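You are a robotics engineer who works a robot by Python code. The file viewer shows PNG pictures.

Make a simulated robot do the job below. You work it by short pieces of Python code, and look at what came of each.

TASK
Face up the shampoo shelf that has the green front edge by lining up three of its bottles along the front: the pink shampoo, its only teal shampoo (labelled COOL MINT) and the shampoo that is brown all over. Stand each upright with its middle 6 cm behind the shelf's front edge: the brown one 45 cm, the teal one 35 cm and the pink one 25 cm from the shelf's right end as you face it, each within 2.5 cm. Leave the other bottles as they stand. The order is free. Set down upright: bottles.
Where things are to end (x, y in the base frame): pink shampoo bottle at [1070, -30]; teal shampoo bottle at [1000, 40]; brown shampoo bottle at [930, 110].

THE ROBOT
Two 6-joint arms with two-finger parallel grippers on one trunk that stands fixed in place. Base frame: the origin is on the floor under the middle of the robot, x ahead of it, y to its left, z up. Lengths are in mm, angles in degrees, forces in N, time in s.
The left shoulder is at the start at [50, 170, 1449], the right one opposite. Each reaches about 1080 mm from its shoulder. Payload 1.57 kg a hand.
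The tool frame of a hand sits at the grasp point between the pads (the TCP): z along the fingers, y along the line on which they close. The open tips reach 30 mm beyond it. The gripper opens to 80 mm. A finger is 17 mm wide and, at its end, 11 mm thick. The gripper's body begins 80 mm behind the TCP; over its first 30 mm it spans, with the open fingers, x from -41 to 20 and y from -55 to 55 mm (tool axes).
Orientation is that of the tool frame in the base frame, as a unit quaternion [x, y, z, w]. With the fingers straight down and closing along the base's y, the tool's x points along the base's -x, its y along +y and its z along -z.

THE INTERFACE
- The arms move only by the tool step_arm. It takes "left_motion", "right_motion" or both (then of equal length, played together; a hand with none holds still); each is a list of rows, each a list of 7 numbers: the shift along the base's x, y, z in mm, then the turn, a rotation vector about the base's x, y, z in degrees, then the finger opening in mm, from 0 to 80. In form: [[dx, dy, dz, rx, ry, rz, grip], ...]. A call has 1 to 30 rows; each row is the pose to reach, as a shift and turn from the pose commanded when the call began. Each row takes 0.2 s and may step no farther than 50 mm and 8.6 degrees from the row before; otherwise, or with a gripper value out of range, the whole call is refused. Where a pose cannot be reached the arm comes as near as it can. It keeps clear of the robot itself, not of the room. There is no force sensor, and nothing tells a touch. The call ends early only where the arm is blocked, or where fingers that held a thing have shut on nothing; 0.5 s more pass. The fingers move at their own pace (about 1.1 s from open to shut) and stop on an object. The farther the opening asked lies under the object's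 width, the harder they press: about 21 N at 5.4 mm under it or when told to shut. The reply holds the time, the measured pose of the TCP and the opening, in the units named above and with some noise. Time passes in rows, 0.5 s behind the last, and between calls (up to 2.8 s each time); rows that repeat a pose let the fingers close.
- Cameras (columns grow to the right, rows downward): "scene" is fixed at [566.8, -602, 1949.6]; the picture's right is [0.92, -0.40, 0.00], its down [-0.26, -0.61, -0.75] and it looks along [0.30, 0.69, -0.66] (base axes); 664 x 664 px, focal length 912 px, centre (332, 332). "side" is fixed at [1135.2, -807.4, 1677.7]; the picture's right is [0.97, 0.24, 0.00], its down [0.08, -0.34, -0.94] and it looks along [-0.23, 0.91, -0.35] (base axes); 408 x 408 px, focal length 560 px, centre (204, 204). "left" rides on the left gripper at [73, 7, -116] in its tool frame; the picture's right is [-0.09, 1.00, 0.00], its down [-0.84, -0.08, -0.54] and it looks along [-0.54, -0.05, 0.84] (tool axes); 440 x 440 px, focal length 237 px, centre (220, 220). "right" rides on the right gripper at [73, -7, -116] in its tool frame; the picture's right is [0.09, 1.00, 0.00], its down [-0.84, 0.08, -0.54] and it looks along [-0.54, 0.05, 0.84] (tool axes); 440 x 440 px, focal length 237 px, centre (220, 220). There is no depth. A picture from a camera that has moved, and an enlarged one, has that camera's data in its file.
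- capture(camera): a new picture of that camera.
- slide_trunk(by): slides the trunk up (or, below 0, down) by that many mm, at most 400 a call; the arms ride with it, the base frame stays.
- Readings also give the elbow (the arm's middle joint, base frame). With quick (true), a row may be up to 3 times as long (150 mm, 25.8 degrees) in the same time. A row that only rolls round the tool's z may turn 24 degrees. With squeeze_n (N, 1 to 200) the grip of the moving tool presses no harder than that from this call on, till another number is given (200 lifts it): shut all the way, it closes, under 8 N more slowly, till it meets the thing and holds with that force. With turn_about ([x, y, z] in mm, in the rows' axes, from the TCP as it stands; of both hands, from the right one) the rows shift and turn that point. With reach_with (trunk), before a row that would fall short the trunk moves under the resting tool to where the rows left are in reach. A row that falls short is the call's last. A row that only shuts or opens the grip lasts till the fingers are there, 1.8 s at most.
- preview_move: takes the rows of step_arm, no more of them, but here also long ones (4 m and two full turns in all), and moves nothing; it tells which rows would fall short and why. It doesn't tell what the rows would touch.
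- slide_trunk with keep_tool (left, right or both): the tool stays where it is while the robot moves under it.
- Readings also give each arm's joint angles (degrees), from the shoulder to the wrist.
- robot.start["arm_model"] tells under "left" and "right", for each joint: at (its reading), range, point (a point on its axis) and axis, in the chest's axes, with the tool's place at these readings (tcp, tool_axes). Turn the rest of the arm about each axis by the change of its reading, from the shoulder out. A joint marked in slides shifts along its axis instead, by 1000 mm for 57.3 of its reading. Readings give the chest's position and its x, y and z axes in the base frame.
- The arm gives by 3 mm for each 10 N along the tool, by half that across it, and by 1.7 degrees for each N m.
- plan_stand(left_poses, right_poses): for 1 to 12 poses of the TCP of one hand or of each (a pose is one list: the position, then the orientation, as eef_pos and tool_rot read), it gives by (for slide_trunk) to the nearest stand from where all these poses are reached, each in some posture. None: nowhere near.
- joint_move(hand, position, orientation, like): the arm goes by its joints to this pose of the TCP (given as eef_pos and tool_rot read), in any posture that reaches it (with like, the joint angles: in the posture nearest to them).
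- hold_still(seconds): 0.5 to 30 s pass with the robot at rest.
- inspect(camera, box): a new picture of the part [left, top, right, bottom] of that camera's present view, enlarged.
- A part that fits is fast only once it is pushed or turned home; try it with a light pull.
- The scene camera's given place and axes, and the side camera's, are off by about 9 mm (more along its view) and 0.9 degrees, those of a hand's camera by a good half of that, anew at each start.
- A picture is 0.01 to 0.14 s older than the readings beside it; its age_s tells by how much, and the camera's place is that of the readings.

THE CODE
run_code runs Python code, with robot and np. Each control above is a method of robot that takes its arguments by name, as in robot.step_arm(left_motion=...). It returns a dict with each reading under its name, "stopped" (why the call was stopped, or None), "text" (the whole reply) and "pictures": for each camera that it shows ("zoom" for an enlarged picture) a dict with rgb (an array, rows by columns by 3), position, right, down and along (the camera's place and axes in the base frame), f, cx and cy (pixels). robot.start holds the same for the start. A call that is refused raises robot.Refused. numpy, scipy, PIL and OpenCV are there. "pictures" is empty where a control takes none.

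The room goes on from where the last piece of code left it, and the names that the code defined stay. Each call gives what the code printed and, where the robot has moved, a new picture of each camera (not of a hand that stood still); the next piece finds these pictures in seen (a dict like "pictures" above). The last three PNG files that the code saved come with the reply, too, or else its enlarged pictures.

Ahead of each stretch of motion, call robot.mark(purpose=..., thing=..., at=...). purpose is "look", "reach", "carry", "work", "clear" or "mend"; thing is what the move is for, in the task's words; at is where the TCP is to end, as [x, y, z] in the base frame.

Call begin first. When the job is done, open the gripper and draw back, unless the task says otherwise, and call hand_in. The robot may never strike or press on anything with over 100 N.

Request:
begin()

```text
The code runs in /workdir/runs/start0.
clock: 0.0
left_eef_pos: [793.8, 170.7, 1229.1]
left_tool_rot: [0.0, 1.0, 0.001, -0.001]
left_gripper_width: 80.0
left_joint angles: [0.0, 0.0, 8.4, 11.2, 0.0, -90.0, 0.0]
left_elbow: [692.9, 170.9, 1450.2]
right_eef_pos: [793.1, -169.0, 1227.5]
right_tool_rot: [0.0, 1.0, 0.001, 0.0]
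right_gripper_width: 79.9
right_joint angles: [0.0, 0.0, 8.8, 10.9, 0.0, -90.0, 0.0]
right_elbow: [695.0, -170.3, 1450.2]
trunk travel left (down, up): [-954.0, 16.0]
chest position: [1.1, -0.1, 1448.5]
chest axes: [[1.0, 0.0, -0.0009], [0.0, 1.0, 0.0], [0.0009, 0.0, 1.0]]
at 0 s; pictures: scene, right, left, side
```

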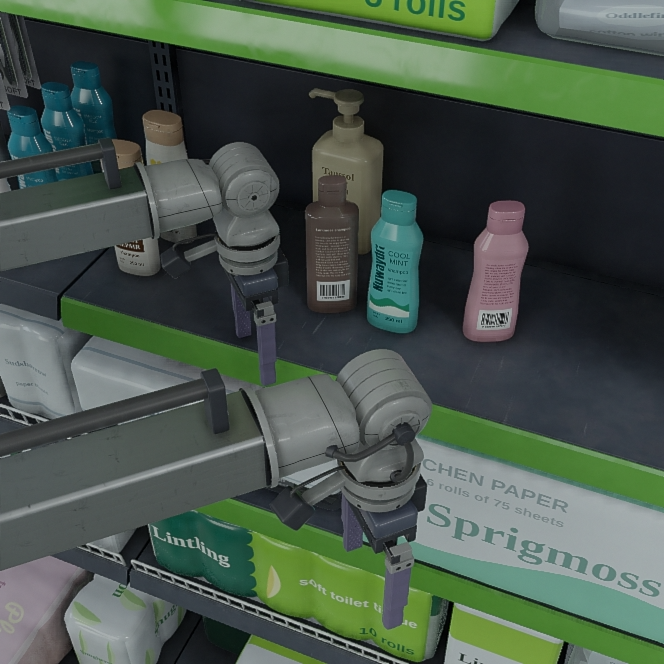

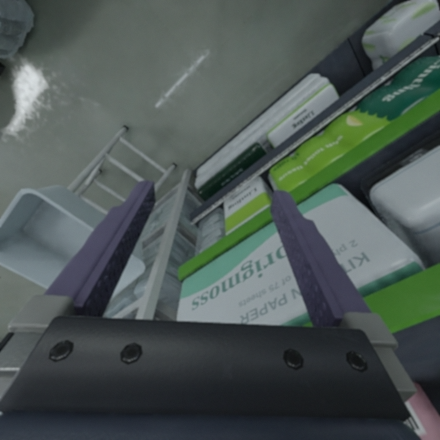

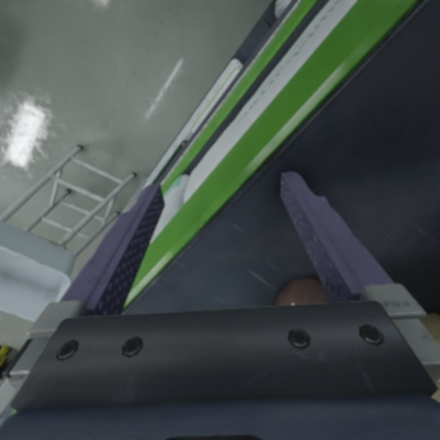

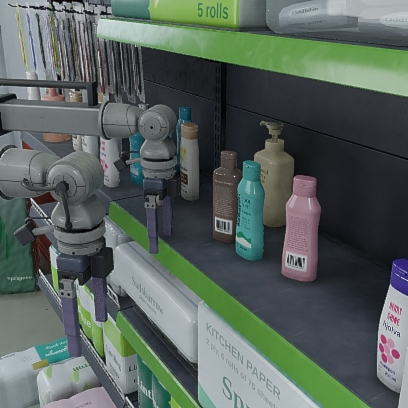

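```python
import json
print(robot.start.keys())
for k,v in robot.start['pictures'].items():
    print(k,{kk:(vv if kk!='rgb' else vv.shape) for kk,vv in v.items()})
print(json.dumps(robot.start['arm_model'],default=lambda o:np.asarray(o).tolist()))
print(robot.start['text'])
print([m for m in dir(robot) if not m.startswith('_')])
z1=robot.inspect(camera='scene',box=[280,70,560,350])
z2=robot.inspect(camera='side',box=[180,110,360,290])
print({kk:(vv if kk!='rgb' else vv.shape) for kk,vv in z1['pictures']['zoom'].items()})
```

```text
dict_keys(['stopped', 'text', 'clock', 'left_eef_pos', 'left_tool_rot', 'left_gripper_width', 'left_joint angles', 'left_elbow', 'right_eef_pos', 'right_tool_rot', 'right_gripper_width', 'right_joint angles', 'right_elbow', 'trunk travel left (down, up)', 'chest position', 'chest axes', 'pictures', 'arm_model'])
scene {'position': array([ 566.8, -602. , 1949.6]), 'right': array([ 0.9173, -0.3983,  0.    ]), 'down': array([-0.264 , -0.6081, -0.7487]), 'along': array([ 0.2982,  0.6868, -0.6629]), 'f': 912.2, 'cx': 332.0, 'cy': 332.0, 'age_s': 0.096, 'rgb': (664, 664, 3)}
right {'position': array([ 720.6, -176.6, 1343.9]), 'right': array([-9.110e-02,  9.959e-01, -3.000e-04]), 'down': array([0.837 , 0.0767, 0.5417]), 'along': array([ 0.5395,  0.0491, -0.8406]), 'f': 236.6, 'cx': 220.0, 'cy': 220.0, 'age_s': 0.034, 'rgb': (440, 440, 3)}
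left {'position': array([ 721.9,  176.4, 1343.7]), 'right': array([ 9.250e-02,  9.958e-01, -7.000e-04]), 'down': array([ 0.8373, -0.0774,  0.5411]), 'along': array([ 0.5388, -0.0507, -0.8409]), 'f': 236.6, 'cx': 220.0, 'cy': 220.0, 'age_s': 0.029, 'rgb': (440, 440, 3)}
side {'position': array([1135.2, -807.4, 1677.7]), 'right': array([0.9706, 0.2409, 0.    ]), 'down': array([ 0.0843, -0.3398, -0.9367]), 'along': array([-0.2256,  0.9091, -0.3501]), 'f': 560.5, 'cx': 204.0, 'cy': 204.0, 'age_s': 0.105, 'rgb': (408, 408, 3)}
{"left": {"at": [0.0, 0.0, 8.39, 11.24, 0.0, -90.0, 0.0], "range": [[-107.0, 107.0], [0.0, 0.0], [0.0, 14.0], [0.0, 14.0], [-164.0, 164.0], [-115.0, 115.0], [-172.0, 172.0]], "point": [[48.8, 170.0, -109.3], [48.7, 170.0, 0.7], [475.1, 170.0, 1.1], [691.2, 170.0, 1.3], [691.2, 170.0, 1.3], [791.2, 170.0, 1.4], [791.3, 170.0, -63.6]], "axis": [[-0.0009, 0.0, 1.0], [0.0, 0.0, 0.0], [1.0, 0.0, 0.0009], [1.0, 0.0, 0.0009], [-1.0, 0.0, -0.0009], [0.0, -1.0, -0.0001], [-0.0008, -0.0001, 1.0]], "slides": [false, false, true, true, false, false, false], "tcp": [791.4, 170.0, -218.6], "tool_axes": [[-1.0, 0.0, -0.0008], [0.0, 1.0, 0.0001], [0.0008, 0.0001, -1.0]]}, "right": {"at": [0.0, 0.0, 8.77, 10.86, 0.0, -90.0, 0.0], "range": [[-107.0, 107.0], [0.0, 0.0], [0.0, 14.0], [0.0, 14.0], [-164.0, 164.0], [-115.0, 115.0], [-172.0, 172.0]], "point": [[48.8, -170.0, -109.3], [48.7, -170.0, 0.7], [481.8, -170.0, 1.1], [691.2, -170.0, 1.3], [691.2, -170.0, 1.3], [791.2, -170.0, 1.4], [791.3, -170.0, -63.6]], "axis": [[0.0009, 0.0, -1.0], [0.0, 0.0, 0.0], [1.0, 0.0, 0.0009], [1.0, 0.0, 0.0009], [1.0, 0.0, 0.0009], [0.0, -1.0, 0.0001], [0.0009, -0.0001, -1.0]], "slides": [false, false, true, true, false, false, false], "tcp": [791.4, -170.1, -218.6], "tool_axes": [[-1.0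, 0.0001, -0.0009], [0.0001, 1.0, -0.0001], [0.0009, -0.0001, -1.0]]}}
clock: 0.0
left_eef_pos: [793.8, 170.7, 1229.1]
left_tool_rot: [0.0, 1.0, 0.001, -0.001]
left_gripper_width: 80.0
left_joint angles: [0.0, 0.0, 8.4, 11.2, 0.0, -90.0, 0.0]
left_elbow: [692.9, 170.9, 1450.2]
right_eef_pos: [793.1, -169.0, 1227.5]
right_tool_rot: [0.0, 1.0, 0.001, 0.0]
right_gripper_width: 79.9
right_joint angles: [0.0, 0.0, 8.8, 10.9, 0.0, -90.0, 0.0]
right_elbow: [695.0, -170.3, 1450.2]
trunk travel left (down, up): [-954.0, 16.0]
chest position: [1.1, -0.1, 1448.5]
chest axes: [[1.0, 0.0, -0.0009], [0.0, 1.0, 0.0], [0.0009, 0.0, 1.0]]
['Refused', 'start']
{'position': array([ 566.8, -602. , 1949.6]), 'right': array([ 0.9173, -0.3983,  0.    ]), 'down': array([-0.264 , -0.6081, -0.7487]), 'along': array([ 0.2982,  0.6868, -0.6629]), 'f': 2163.1, 'cx': 123.3, 'cy': 621.3, 'age_s': 0.096, 'rgb': (664, 664, 3)}
at 0 s; pictures: 002_zoom.png, 003_zoom.png
```

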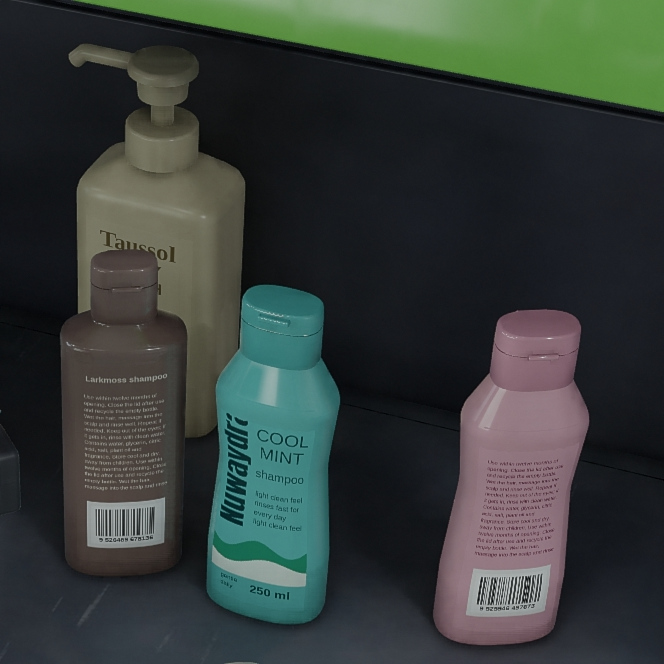

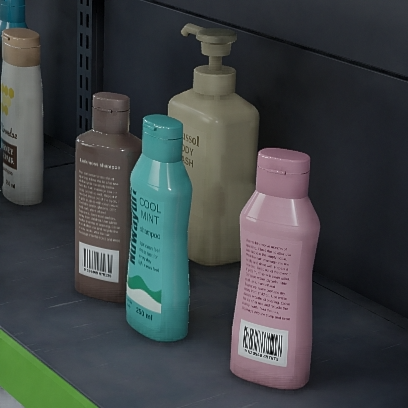

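```python
from PIL import Image, ImageDraw
from scipy.spatial.transform import Rotation as Rot
P0=robot.start['pictures']
def ray(c,u,v):
    d=np.array(c['along'])+np.array(c['right'])*(u-c['cx'])/c['f']+np.array(c['down'])*(v-c['cy'])/c['f']
    return np.array(c['position'],float),d/np.linalg.norm(d)
def proj(c,p):
    q=np.array(p,float)-c['position']; z=q@c['along']
    return np.array([c['cx']+c['f']*(q@c['right'])/z,c['cy']+c['f']*(q@c['down'])/z]).T
def tri(*rays):
    A=np.zeros((3,3));b=np.zeros(3)
    for o,d in rays:
        M=np.eye(3)-np.outer(d,d);A+=M;b+=M@o
    p=np.linalg.solve(A,b)
    return p,[round(float(np.linalg.norm(np.cross(p-o,d))),1) for o,d in rays]
def onz(c,u,v,z):
    o,d=ray(c,u,v);return o+d*(z-o[2])/d[2]
Z1=z1['pictures']['zoom'];Z2=z2['pictures']['zoom']
np.set_printoptions(precision=1,suppress=True)
for n,a,b in [('brown top',(124,263),(111,97)),('teal top',(283,301),(163,121)),('pink top',(539,325),(284,155)),('pump top',(163,60),(216,34)),('nozzle',(72,60),(184,33))]:
    print(n,*tri(ray(Z1,*a),ray(Z2,*b)))
print('shelf left top corner',*tri(ray(P0['scene'],62,296),ray(P0['side'],110,202)))
for k in ['scene','side','left']:
    im=Image.fromarray(P0[k]['rgb']); s=2 if k=='scene' else 3
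    im.resize((im.width*s,im.height*s),Image.LANCZOS).save(f'{k}_big.png')
```

```text
brown top [ 927.1  224.  1387.8] [3.4, 3.4]
teal top [ 982.2  162.7 1388. ] [3.1, 3.1]
pink top [1083.    97.8 1387.5] [3.2, 3.2]
pump top [1001.2  344.7 1421.6] [1.9, 1.9]
nozzle [ 965.8  383.  1411.8] [2.8, 2.8]
shelf left top corner [ 610.3  366.9 1209.4] [0.3, 0.3]
at 0 s; pictures: scene_big.png, side_big.png, left_big.png
```

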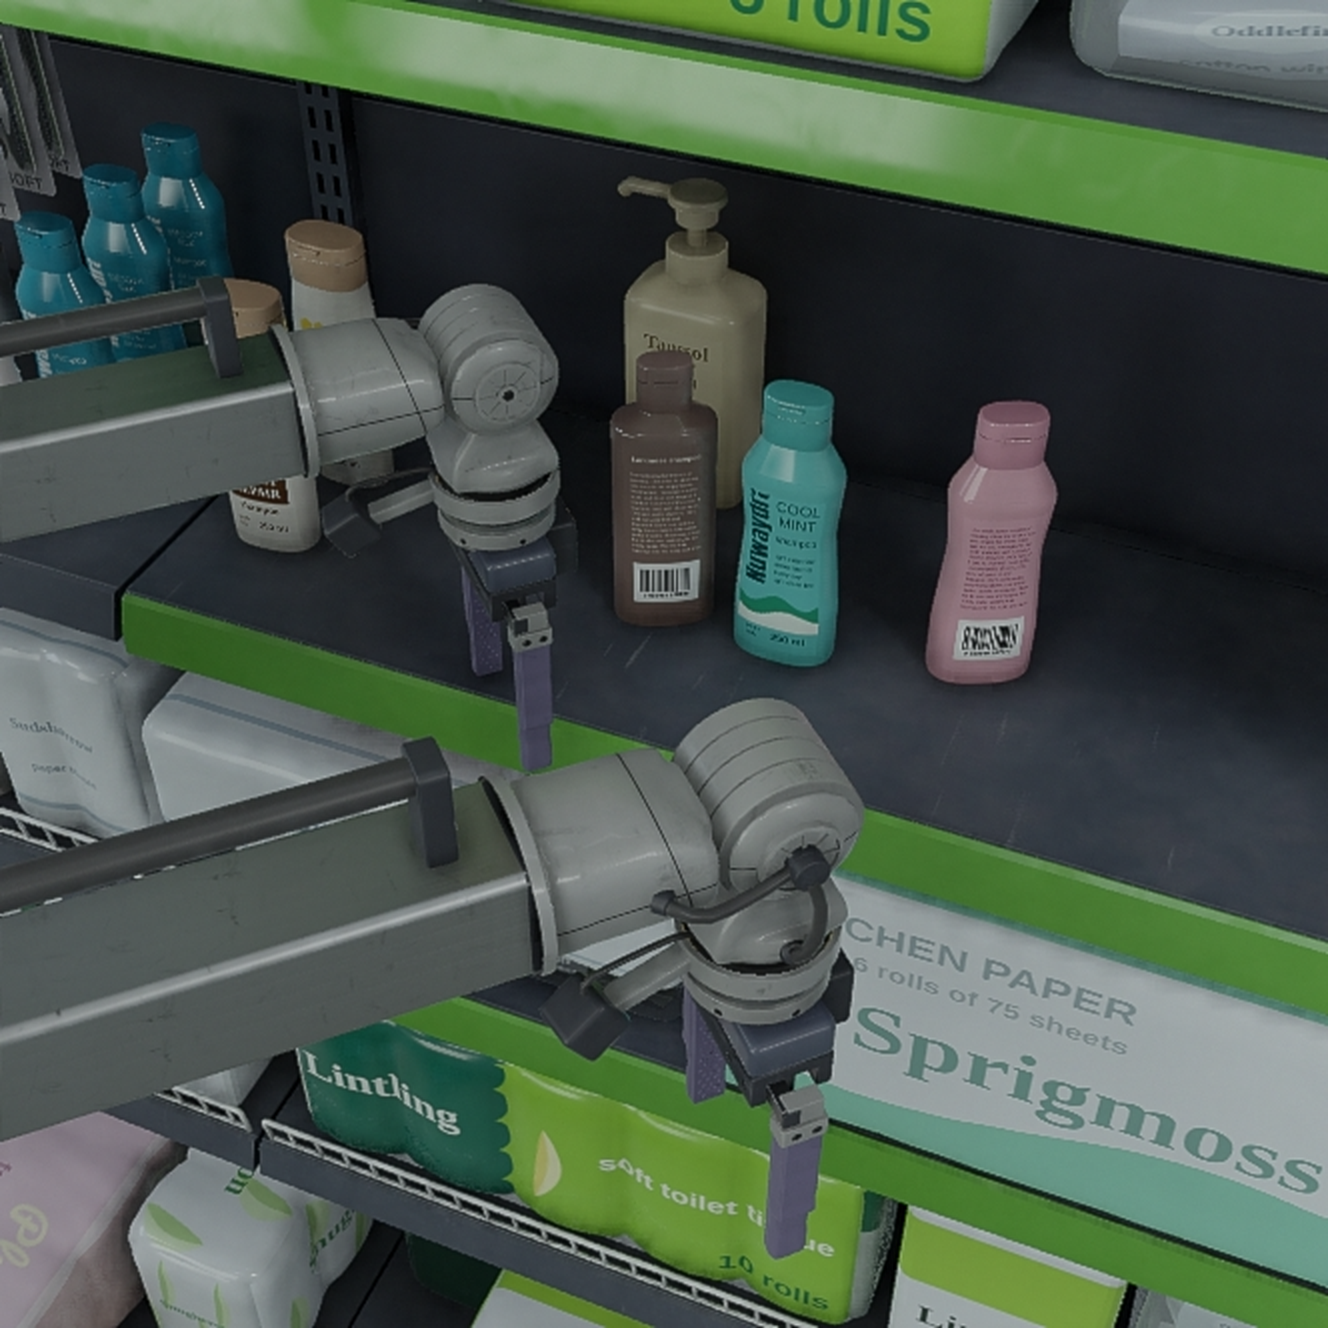

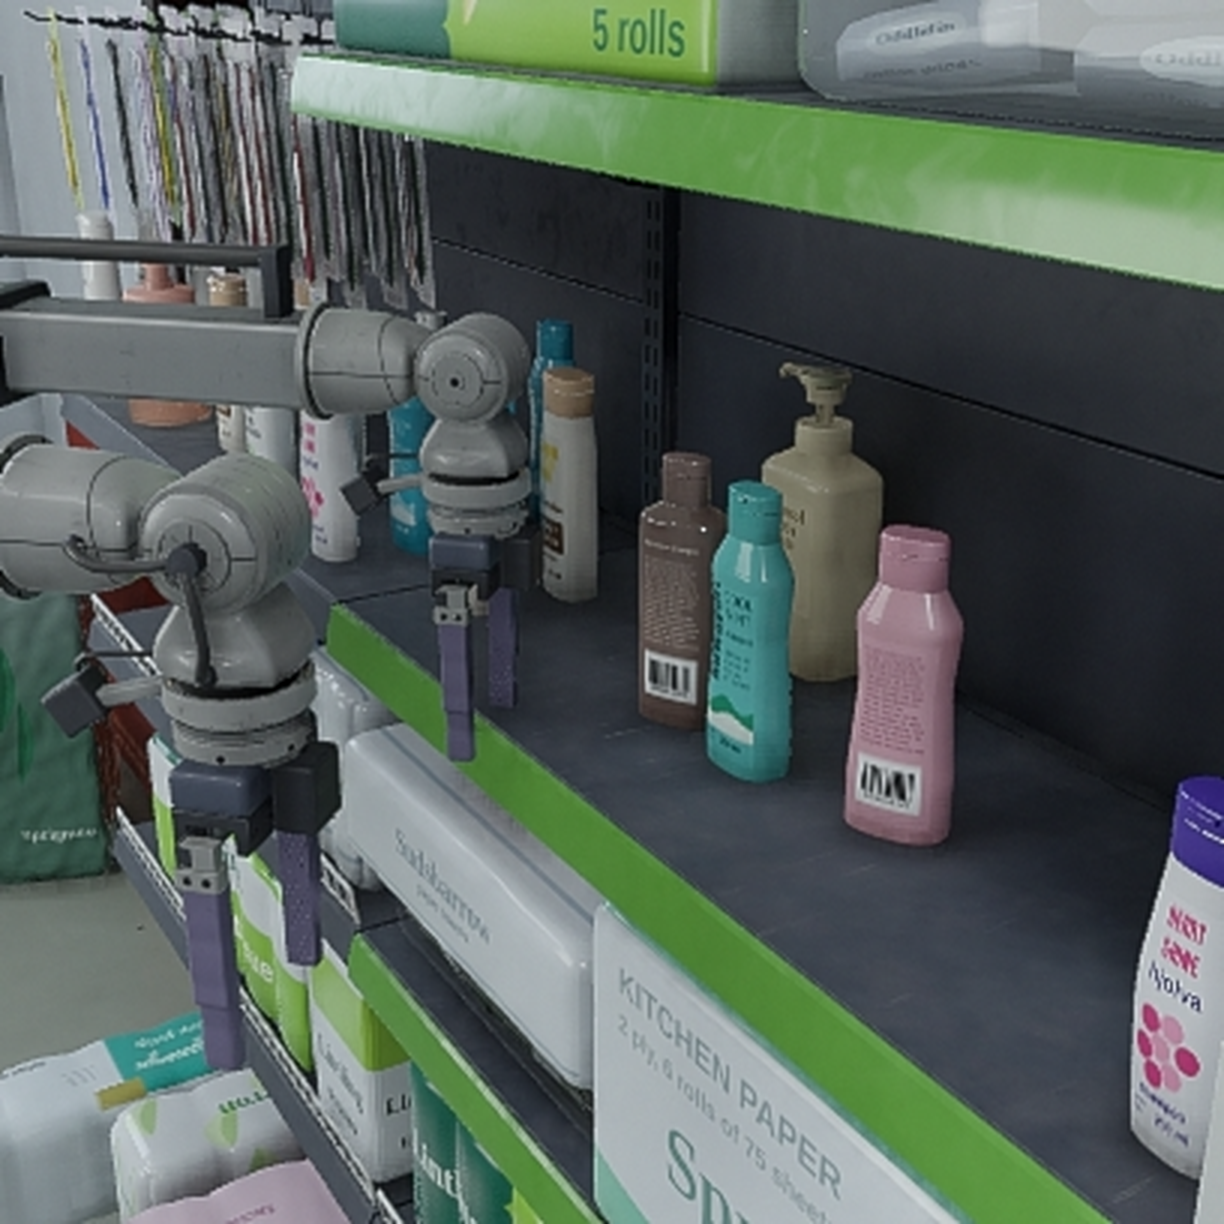

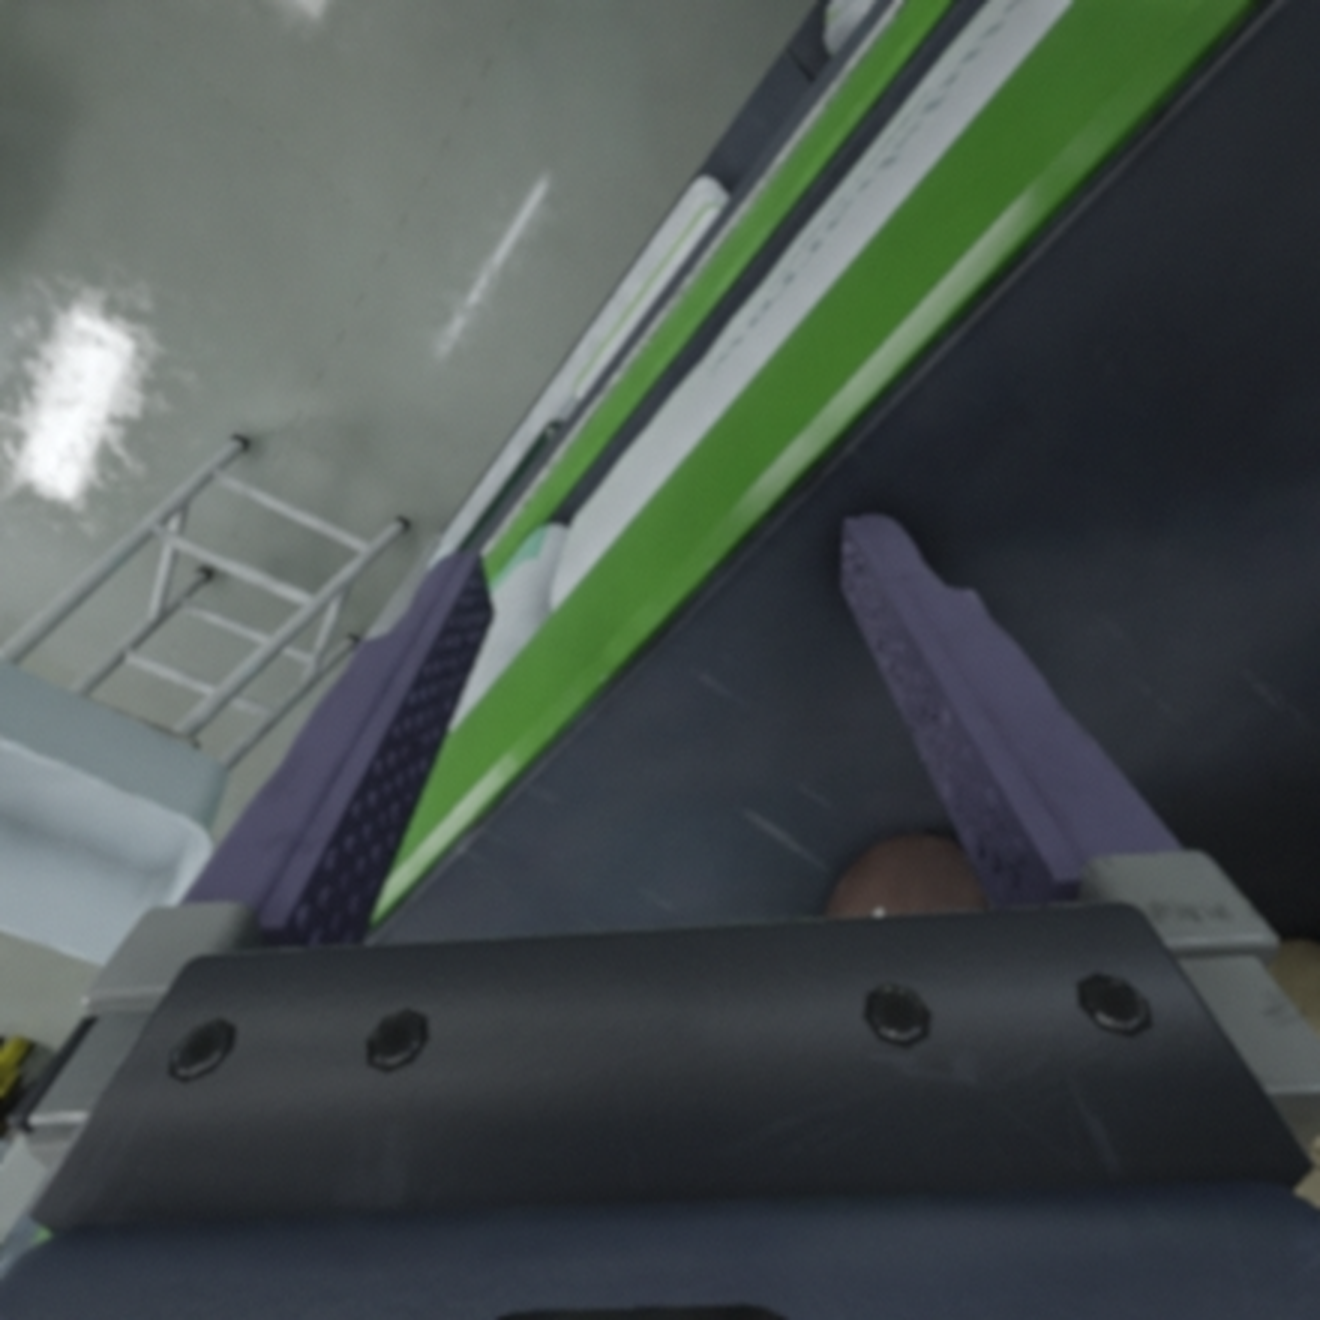

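```python
def zoom(cam,box):
    return robot.inspect(camera=cam,box=box)['pictures']['zoom']
def finger_pts(pos,quat,w):
    R=Rot.from_quat(quat).as_matrix(); out=[]
    for s in (-1,1):
        for x in (-8.5,8.5):
            for y in (w/2,w/2+11):
                out.append(np.array(pos)+R@np.array([x,s*y,30]))
    return np.array(out)
def draw(c,pts,size=None,col='red',lines=()):
    im=Image.fromarray(c['rgb']); s=1
    if size: s=size/im.width; im=im.resize((size,int(im.height*s)),Image.LANCZOS)
    d=ImageDraw.Draw(im)
    for p in pts:
        u,v=proj(c,p)*s; d.ellipse([u-2,v-2,u+2,v+2],fill=col)
    for L in lines:
        d.line([tuple(proj(c,p)*s) for p in L],fill='yellow',width=1)
    return im
def tile(ims,n):
    w=max(i.width for i in ims);h=max(i.height for i in ims)
    T=Image.new('RGB',(w*n,h*((len(ims)+n-1)//n)))
    for k,i in enumerate(ims):T.paste(i,((k%n)*w,(k//n)*h))
    return T
S=robot.start
FL=finger_pts(S['left_eef_pos'],S['left_tool_rot'],80);FR=finger_pts(S['right_eef_pos'],S['right_tool_rot'],80)
A1=zoom('scene',[200,280,310,390]);A2=zoom('scene',[320,510,450,640]);A3=zoom('side',[125,190,195,260]);A4=zoom('side',[45,285,125,365])
tile([draw(A1,FL,664),draw(A2,FR,664),draw(A3,FL,664),draw(A4,FR,664)],2).save('f.png')
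B1=zoom('scene',[150,130,310,290]);B2=zoom('scene',[250,335,450,535]);B3=zoom('side',[105,95,195,185]);B4=zoom('side',[0,140,130,270])
def axisl(y,p):
    return [[[p[0],y-60,1449],[p[0],y+60,1449]],[[p[0],y,1449],p],[[600,y,1449],[p[0],y,1449]]]
tile([draw(B1,[],664,lines=axisl(170,S['left_eef_pos'])),draw(B2,[],664,lines=axisl(-170,S['right_eef_pos'])),draw(B3,[],664,lines=axisl(170,S['left_eef_pos'])),draw(B4,[],664,lines=axisl(-170,S['right_eef_pos']))],2).save('w.png')
```

```text
at 0 s; pictures: f.png, w.png
```

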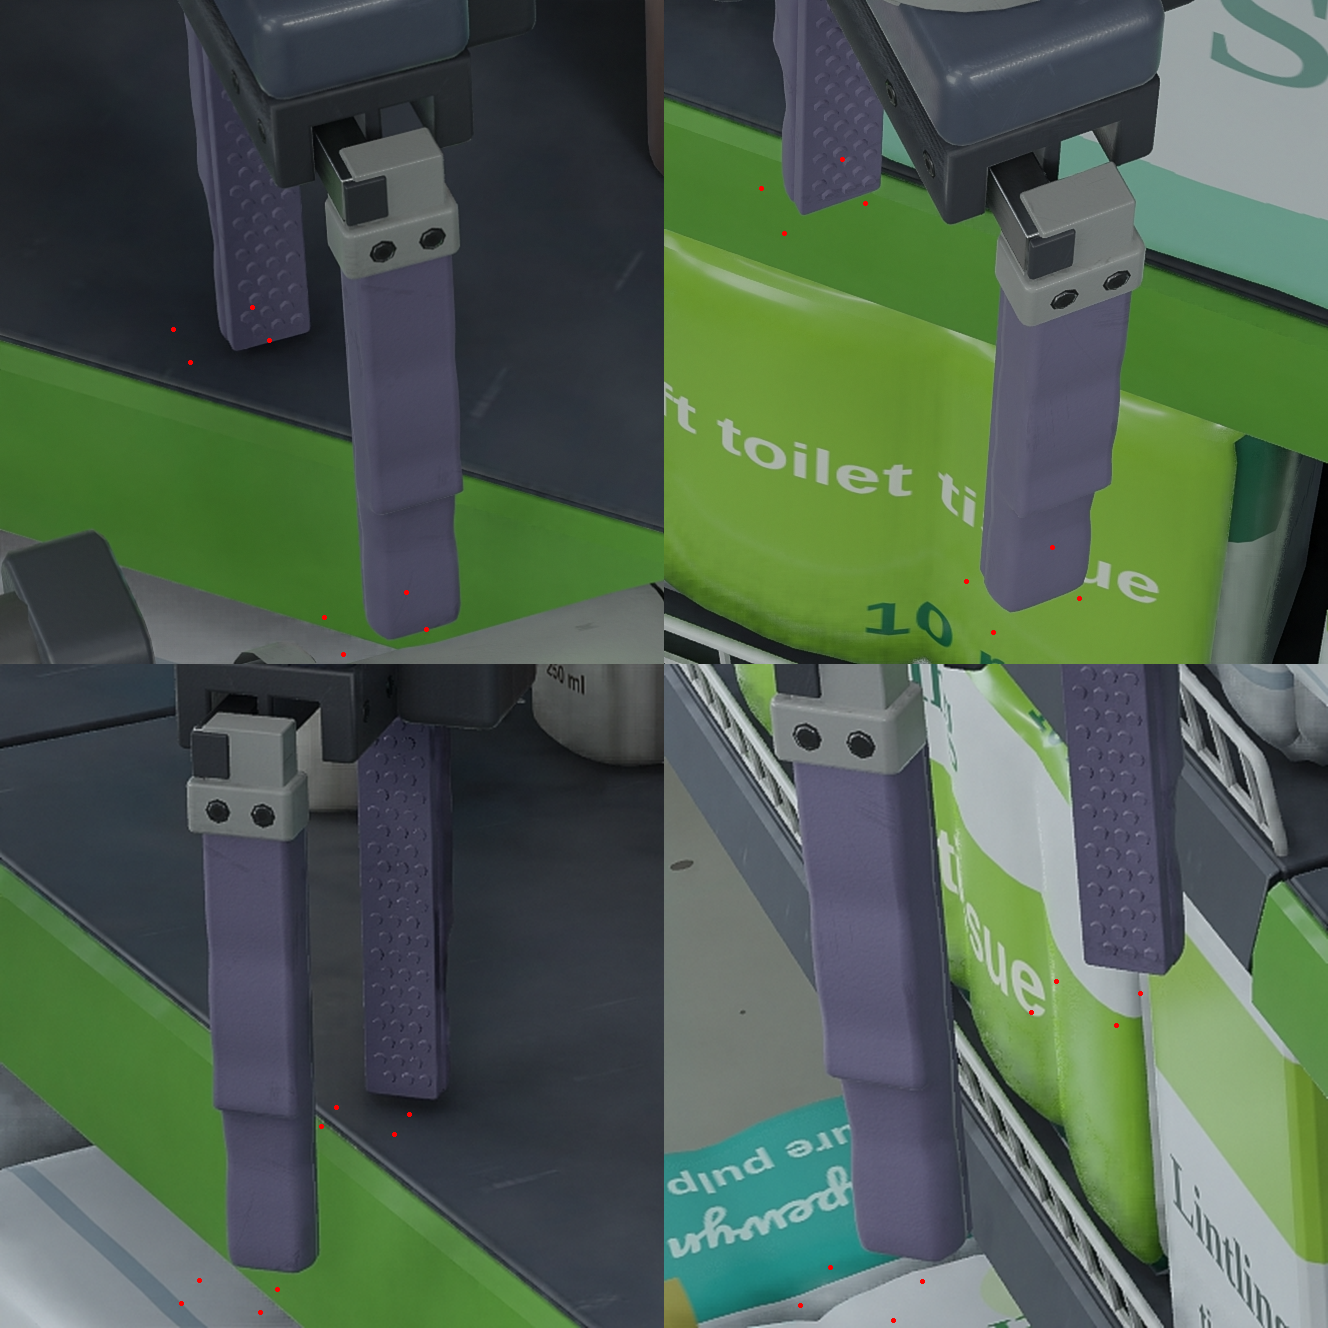

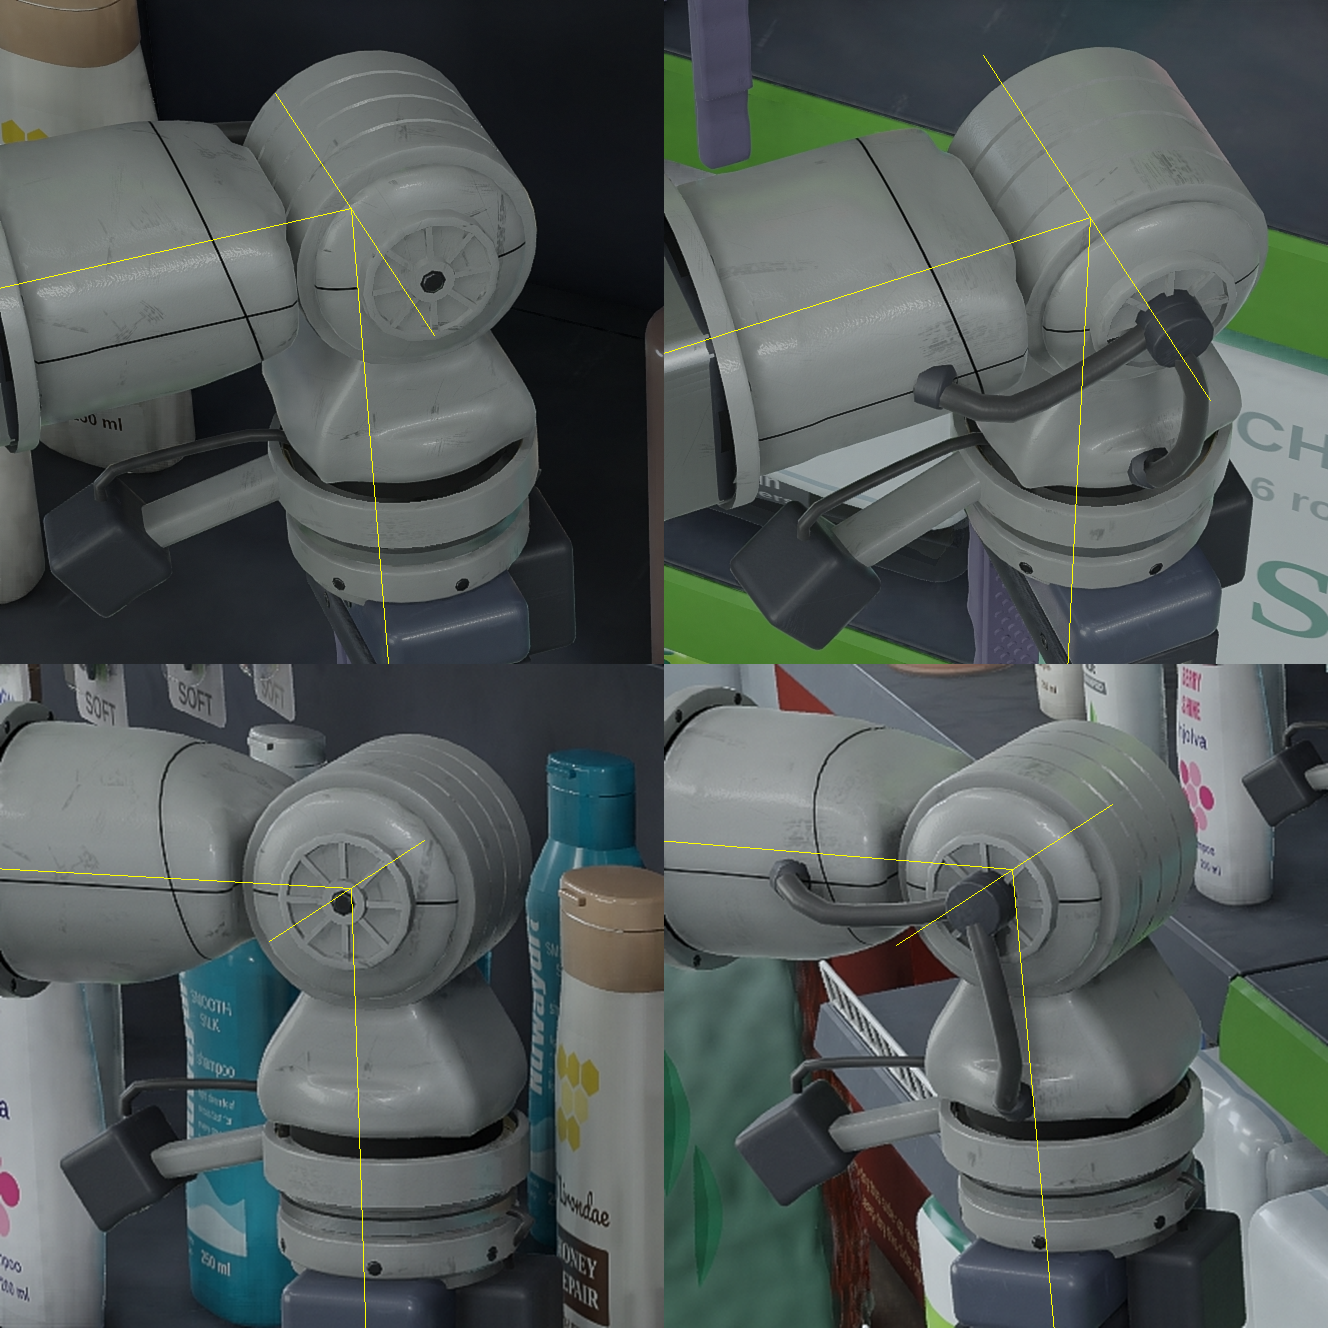

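```python
Cb=zoom('scene',[258,168,410,320]);Ct=zoom('scene',[318,185,472,339]);Cp=zoom('scene',[420,195,574,349]);Cc=zoom('scene',[40,220,170,350])
tile([draw(c,[],664) for c in (Cb,Ct,Cp,Cc)],2).save('a.png')
Db=zoom('side',[178,146,278,246]);Dt=zoom('side',[195,155,305,265]);Dp=zoom('side',[243,170,359,286]);Dc=zoom('side',[90,170,160,240])
tile([draw(c,[],664) for c in (Db,Dt,Dp,Dc)],2).save('b.png')
print(Db['rgb'].shape,A3['rgb'].shape,A1['rgb'].shape)
```

```text
(408, 408, 3) (408, 408, 3) (664, 664, 3)
at 0 s; pictures: a.png, b.png
```

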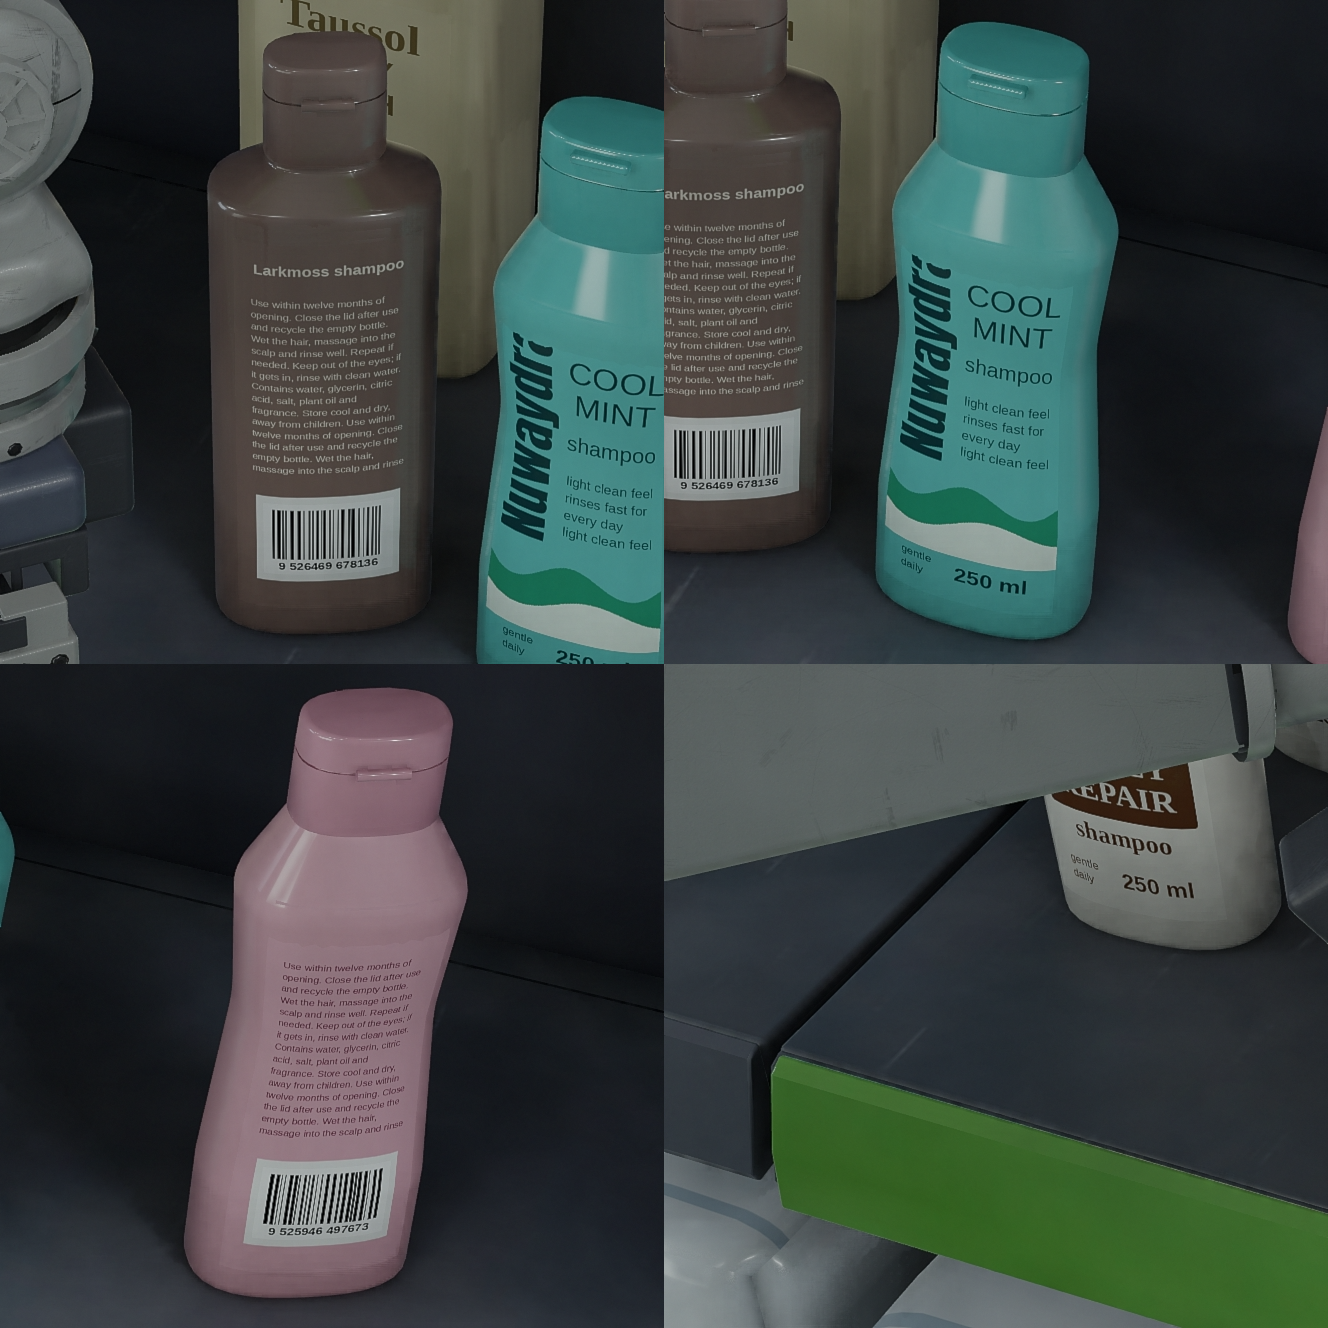

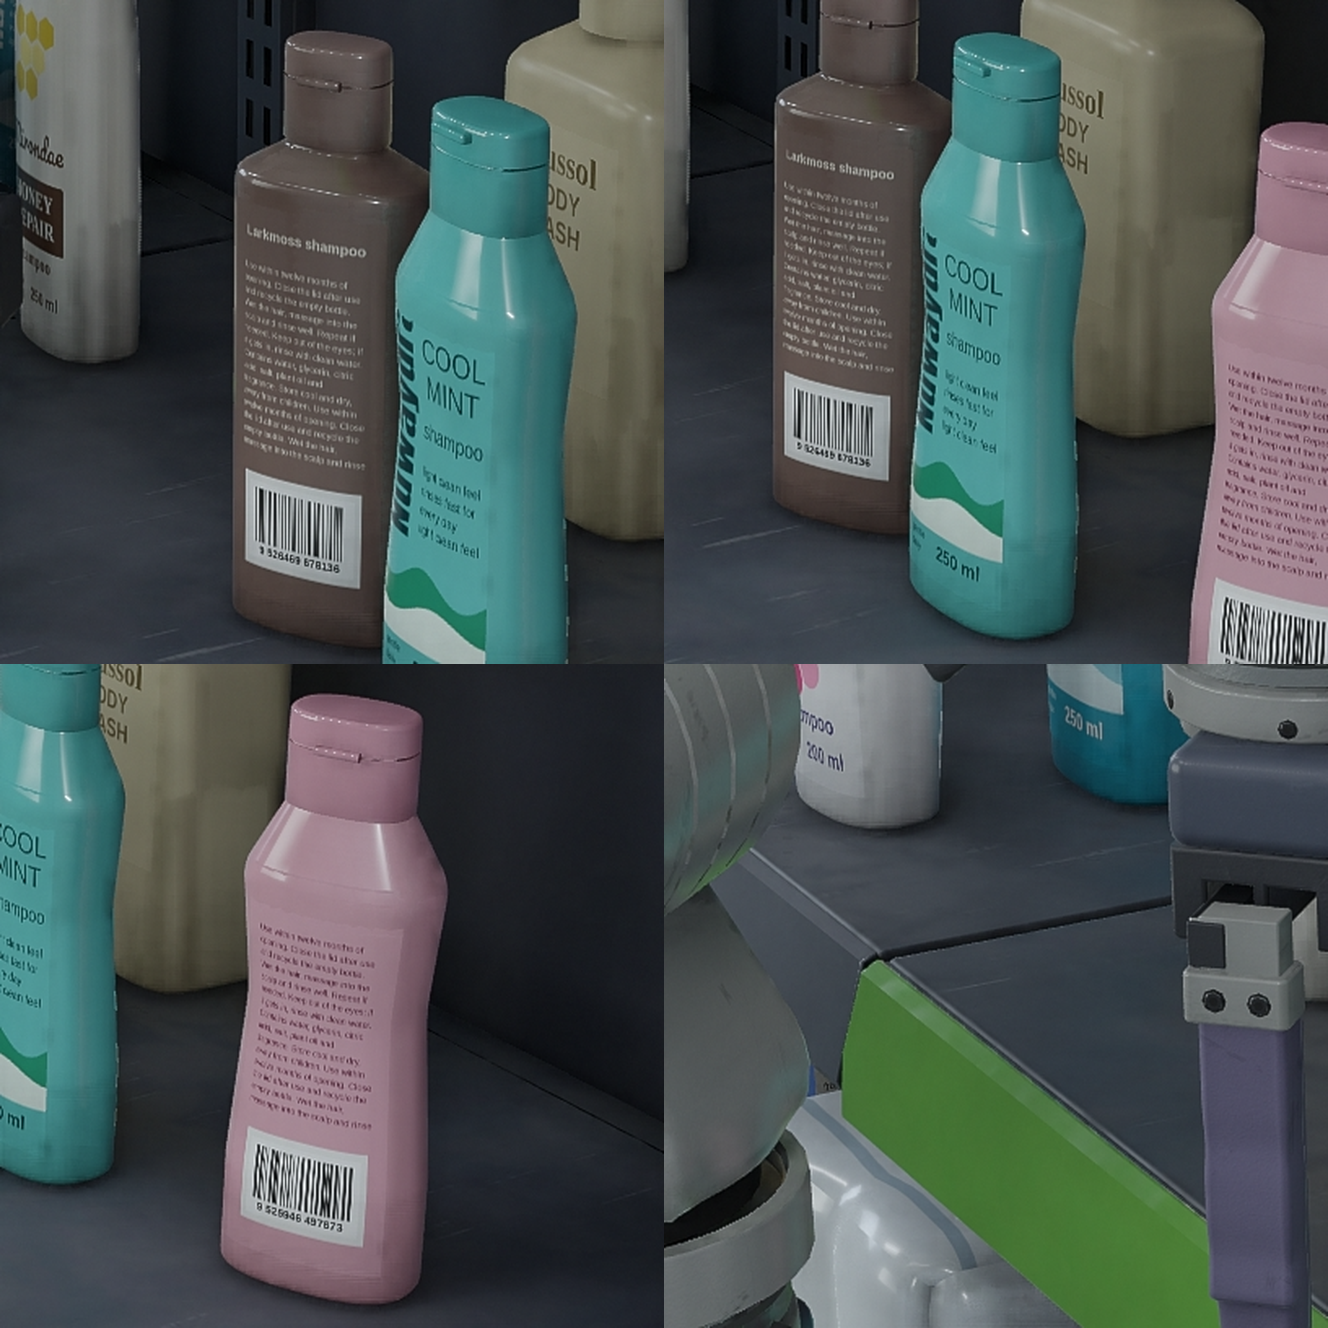

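```python
from scipy.optimize import least_squares
def corr(c,x):
    R=Rot.from_rotvec(np.radians(x[3:6])).as_matrix()
    d=dict(c);d['position']=np.array(c['position'])+x[:3]
    for k in('right','down','along'):d[k]=R@np.array(c[k])
    return d
def nrm(c,uv,size=664):
    s=c['rgb'].shape[1]/size
    return np.array([(uv[0]*s-c['cx'])/c['f'],(uv[1]*s-c['cy'])/c['f']])
def pn(c,p):
    q=np.array(p)-c['position'];z=q@c['along'];return np.array([q@c['right']/z,q@c['down']/z])
Lp=np.array([793.4,170.3,1229.0]);Rp=np.array([793.0,-169.6,1228.5])
known=[('scene',nrm(A1,(272.5,340.5)),Lp+[0,40,-30]),('scene',nrm(A1,(422,630)),Lp+[0,-51,-30]),
('scene',nrm(A2,(178,201)),Rp+[0,40,-30]),('scene',nrm(A2,(385,598)),Rp+[0,-51,-30]),
('side',nrm(A3,(402,431)),Lp+[0,40,-30]),('side',nrm(A3,(266,606)),Lp+[0,-51,-30]),
('side',nrm(A4,(460,305)),Rp+[0,40,-30]),('side',nrm(A4,(239,593)),Rp+[0,-51,-30])]
screws=[('scene',nrm(A1,(408,244)),Lp),('scene',nrm(A2,(426,289.5)),Rp),('side',nrm(A3,(239.5,149.5)),Lp),('side',nrm(A4,(169.5,76.5)),Rp)]
ties={'bTL':(nrm(Cb,(256,494)),nrm(Db,(246,468))),'bTR':(nrm(Cb,(400,488)),nrm(Db,(361,495))),'bBL':(nrm(Cb,(257,578)),nrm(Db,(245,560))),'bBR':(nrm(Cb,(398,572)),nrm(Db,(359,589))),
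'pTL':(nrm(Cp,(257,494)),nrm(Dp,(247,462))),'pTR':(nrm(Cp,(398,487)),nrm(Dp,(368,492))),'pBL':(nrm(Cp,(243,580)),nrm(Dp,(239,552))),'pBR':(nrm(Cp,(389,573)),nrm(Dp,(364,584))),
'tR':(nrm(Ct,(392,570)),nrm(Dt,(338,564))),'tR2':(nrm(Ct,(394,511)),nrm(Dt,(339,503))),
'bh':(nrm(Cb,(328,104)),nrm(Db,(324,85))),'ph':(nrm(Cp,(384,110)),nrm(Dp,(339,92))),'th':(nrm(Ct,(333,89)),nrm(Dt,(311,68))),
'corner':(nrm(Cc,(118,392)),nrm(Dc,(213,296)))}
# green edge top line
def green(c):
    a=c['rgb'].astype(float);return a[...,1]-a[...,2]
def edge_pts(c,us,vf,rng=8,sign=1):
    g=green(c);out=[]
    for u in us:
        v0=int(vf(u));col=g[v0-rng:v0+rng+1,u]*sign
        dd=np.diff(col);i=int(np.argmax(dd));lo=max(i-2,0);w=np.clip(dd[lo:i+3],0,None)
        out.append((u+.5,v0-rng+1+(np.arange(lo,lo+len(w))*w).sum()/w.sum()))
    return out
E={'scene':edge_pts(P0['scene'],[80,120,160,200,230,300,330,450,500,550,600,650],lambda u:296+(u-62)*(469-296)/602),
'side':edge_pts(P0['side'],[120,135,170,200,230,260,290,320,350],lambda u:201+(u-112)*(407-201)/(369-112))}
EL=edge_pts(P0['left'],[140,170,200,230,260,290,320,350,380,400],lambda u:308-(u-125)*308/293,sign=-1)
E2={'scene':edge_pts(P0['scene'],[100,200,300,400,500,600,650],lambda u:15+(u-15)*(135-15)/649,sign=-1),
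'side':edge_pts(P0['side'],[150,180,240,280,320,360,400],lambda u:38+(u-99)*(96-38)/309,sign=-1)}
names=list(ties)
def line_res(c,uv,ang,off,z):
    o,d=ray(c,*uv);n=np.array([np.cos(ang),np.sin(ang),0]);t=np.array([n[1],-n[0],0]);p=n*off+[0,0,z]
    m=np.cross(p-o,t);m/=np.linalg.norm(m);return m@d
def res(x):
    C={'scene':corr(P0['scene'],x[0:6]),'side':corr(P0['side'],x[6:12]),'left':corr(P0['left'],x[12:18])}
    r=[]
    for k,i in(('scene',0),('side',6)):r+=list(x[i:i+3]/6.5)+list(x[i+3:i+6]/0.55)
    r+=list(x[12:15]/3)+list(x[15:18]/0.35)
    for k,uv,p in known:r+=list((pn(C[k],p)-uv)/0.001)
    for k,uv,p in screws:r+=list((pn(C[k],p+[0,x[18],x[19]])-uv)/0.0007)
    w=np.array([792.9,170.3-x[20],1449.5])
    r+=list((pn(C['scene'],w)-nrm(B1,(432,281)))/0.0007)+list((pn(C['side'],w)-nrm(B3,(343,239)))/0.0007)
    for k in E:
        r+=[line_res(C[k],uv,np.radians(x[21]),x[22],x[23])/0.001 for uv in E[k]]
        r+=[line_res(C[k],uv,np.radians(x[21]),x[24],x[25])/0.001 for uv in E2[k]]
    r+=[line_res(C['left'],uv,np.radians(x[21]),x[22],x[23])/0.005 for uv in EL]
    for j,n in enumerate(names):
        p=x[26+3*j:29+3*j]
        r+=list((pn(C['scene'],p)-ties[n][0])/0.0005)+list((pn(C['side'],p)-ties[n][1])/0.0005)
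    return np.array(r)
x0=np.r_[np.zeros(18),-55,60,45,45,675,1195,675,1550,np.tile([950,150,1250.],len(names))]
sol=least_squares(res,x0);X=sol.x
np.set_printoptions(precision=2,suppress=True,linewidth=150)
sd=np.sqrt(np.diag(np.linalg.inv(sol.jac.T@sol.jac)))
print(X[:26],sd[:26],sol.cost,len(sol.fun),np.abs(sol.fun).max())
for j,n in enumerate(names):print(n,X[26+3*j:29+3*j],sd[26+3*j:29+3*j])
print(sol.fun)
```

```text
[  -0.78   -7.45    4.52   -0.07   -0.17    0.84   -0.44  -11.37    4.87   -0.31   -0.22    0.38   -0.03   -0.03   -0.01    0.04    0.04   -0.15
  -56.84   73.6    37.41   44.98  688.58 1199.33  679.59 1584.1 ] [2.16 1.93 3.54 0.18 0.12 0.1  2.84 1.5  2.25 0.11 0.13 0.11 3.   3.   3.   0.34 0.34 0.23 0.96 0.78 1.74 0.13 5.51 5.86 3.7  1.47] 8.795644740854726 147 1.749323913555898
bTL [ 893.79  220.6  1248.89] [0.62 1.79 1.16]
bTR [ 932.75  207.24 1249.23] [0.65 1.77 1.17]
bBL [ 893.8   220.5  1217.94] [0.63 1.81 1.23]
bBR [ 932.75  207.47 1217.97] [0.66 1.8  1.24]
pTL [1053.92   94.57 1249.14] [0.86 1.58 1.19]
pTR [1092.08   82.51 1249.07] [0.95 1.61 1.23]
pBL [1053.13   94.19 1217.85] [0.85 1.59 1.25]
pBR [1092.97   80.89 1218.36] [0.94 1.63 1.3 ]
tR [ 983.38  139.7  1224.41] [0.71 1.62 1.19]
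tR2 [ 983.02  140.7  1245.24] [0.71 1.61 1.15]
bh [ 916.05  222.01 1373.2 ] [0.65 1.82 0.96]
ph [1074.58   92.68 1373.61] [1.   1.66 1.01]
th [ 966.22  160.19 1379.77] [0.73 1.71 0.93]
corner [ 599.05  375.15 1198.51] [1.   2.76 1.63]
[-0.12 -1.15  0.7  -0.12 -0.32  1.53 -0.07 -1.75  0.75 -0.57 -0.39  0.7  -0.01 -0.01 -0.    0.11  0.12 -0.43 -0.18  0.14 -0.2  -0.01 -0.11  0.46
 -0.73 -0.02  0.01  0.4   0.23  0.19 -0.05  0.48 -0.16 -0.01 -0.06  0.07  0.59 -0.03  0.66  0.01  0.17 -0.04  0.1   0.   -0.62 -1.11  0.06 -0.1
  0.09 -0.03  0.05  0.25 -0.37  0.27  0.2   0.01 -0.04  0.01  0.12 -0.13 -0.08 -0.02 -0.01  0.08  0.04 -0.05 -0.1  -0.05 -0.19 -0.13  0.37 -0.11
 -0.07 -0.08  0.24 -0.07 -0.56 -0.4   0.23  0.29  0.17 -0.2  -0.31 -0.2   0.59 -0.12  0.01 -0.26  0.12 -0.03  0.29  0.02 -0.06 -0.04  0.05  0.07
 -0.22 -0.14  0.19  0.01 -0.04 -0.03  0.04  0.05 -0.15 -0.09  0.12 -0.05  0.14  0.08 -0.11  0.07 -0.2  -0.11  0.15 -0.03  0.08  0.05 -0.06  0.16
 -0.47 -0.27  0.35 -0.03  0.08  0.05 -0.07 -0.2   0.62  0.38 -0.5  -0.01  0.04  0.03 -0.04 -0.14  0.38  0.22 -0.32  0.2  -0.55 -0.34  0.48 -0.06
  0.2   0.15 -0.19]
at 0 s; pictures: none, as the robot has not moved
```

```python
import cv2
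XS=X[0:6].copy();XD=X[6:12].copy()
cs=lambda c:corr(c,XS); cd=lambda c:corr(c,XD)
def r664(c,u,v):
    s=c['rgb'].shape[1]/664;return ray(c,u*s,v*s)
tops={}
for n,ca,a,cb,b in [('brown',Cb,(324,52),Db,(339,43)),('teal',Ct,(351,45),Dt,(343,47)),('pink',Cp,(376,48),Dp,(356,45))]:
    tops[n],e=tri(r664(cs(ca),*a),r664(cd(cb),*b));print(n,tops[n],e)
def rect(c,ctr,z,half=50,px=440):
    g=(np.arange(px)+.5)/px*2*half-half
    xx,yy=np.meshgrid(ctr[0]+g,ctr[1]-g)
    uv=proj(c,np.c_[xx.ravel(),yy.ravel(),np.full(xx.size,z)]).reshape(px,px,2).astype(np.float32)-.5
    im=Image.fromarray(np.clip(cv2.remap(c['rgb'],uv[...,0],uv[...,1],cv2.INTER_CUBIC)*1.5,0,255).astype(np.uint8));d=ImageDraw.Draw(im)
    for i in range(-half,half+1,10):
        for j in range(-half,half+1,10):
            u=(i+half)/2/half*px;v=(j+half)/2/half*px;d.ellipse([u-1,v-1,u+1,v+1],fill='red' if i==j==0 else 'yellow')
    return im
ims=[]
for n,ca,cb in [('brown',Cb,Db),('teal',Ct,Dt),('pink',Cp,Dp)]:
    ims+=[rect(cs(ca),tops[n],tops[n][2]),rect(cs(ca),tops[n],1200),rect(cd(cb),tops[n],1200)]
tile(ims,3).save('r.png')
```

```text
brown [ 918.54  230.79 1383.79] [0.1, 0.1]
teal [ 974.94  168.73 1385.27] [0.4, 0.4]
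pink [1077.83  104.85 1384.55] [0.1, 0.1]
at 0 s; pictures: r.png
```

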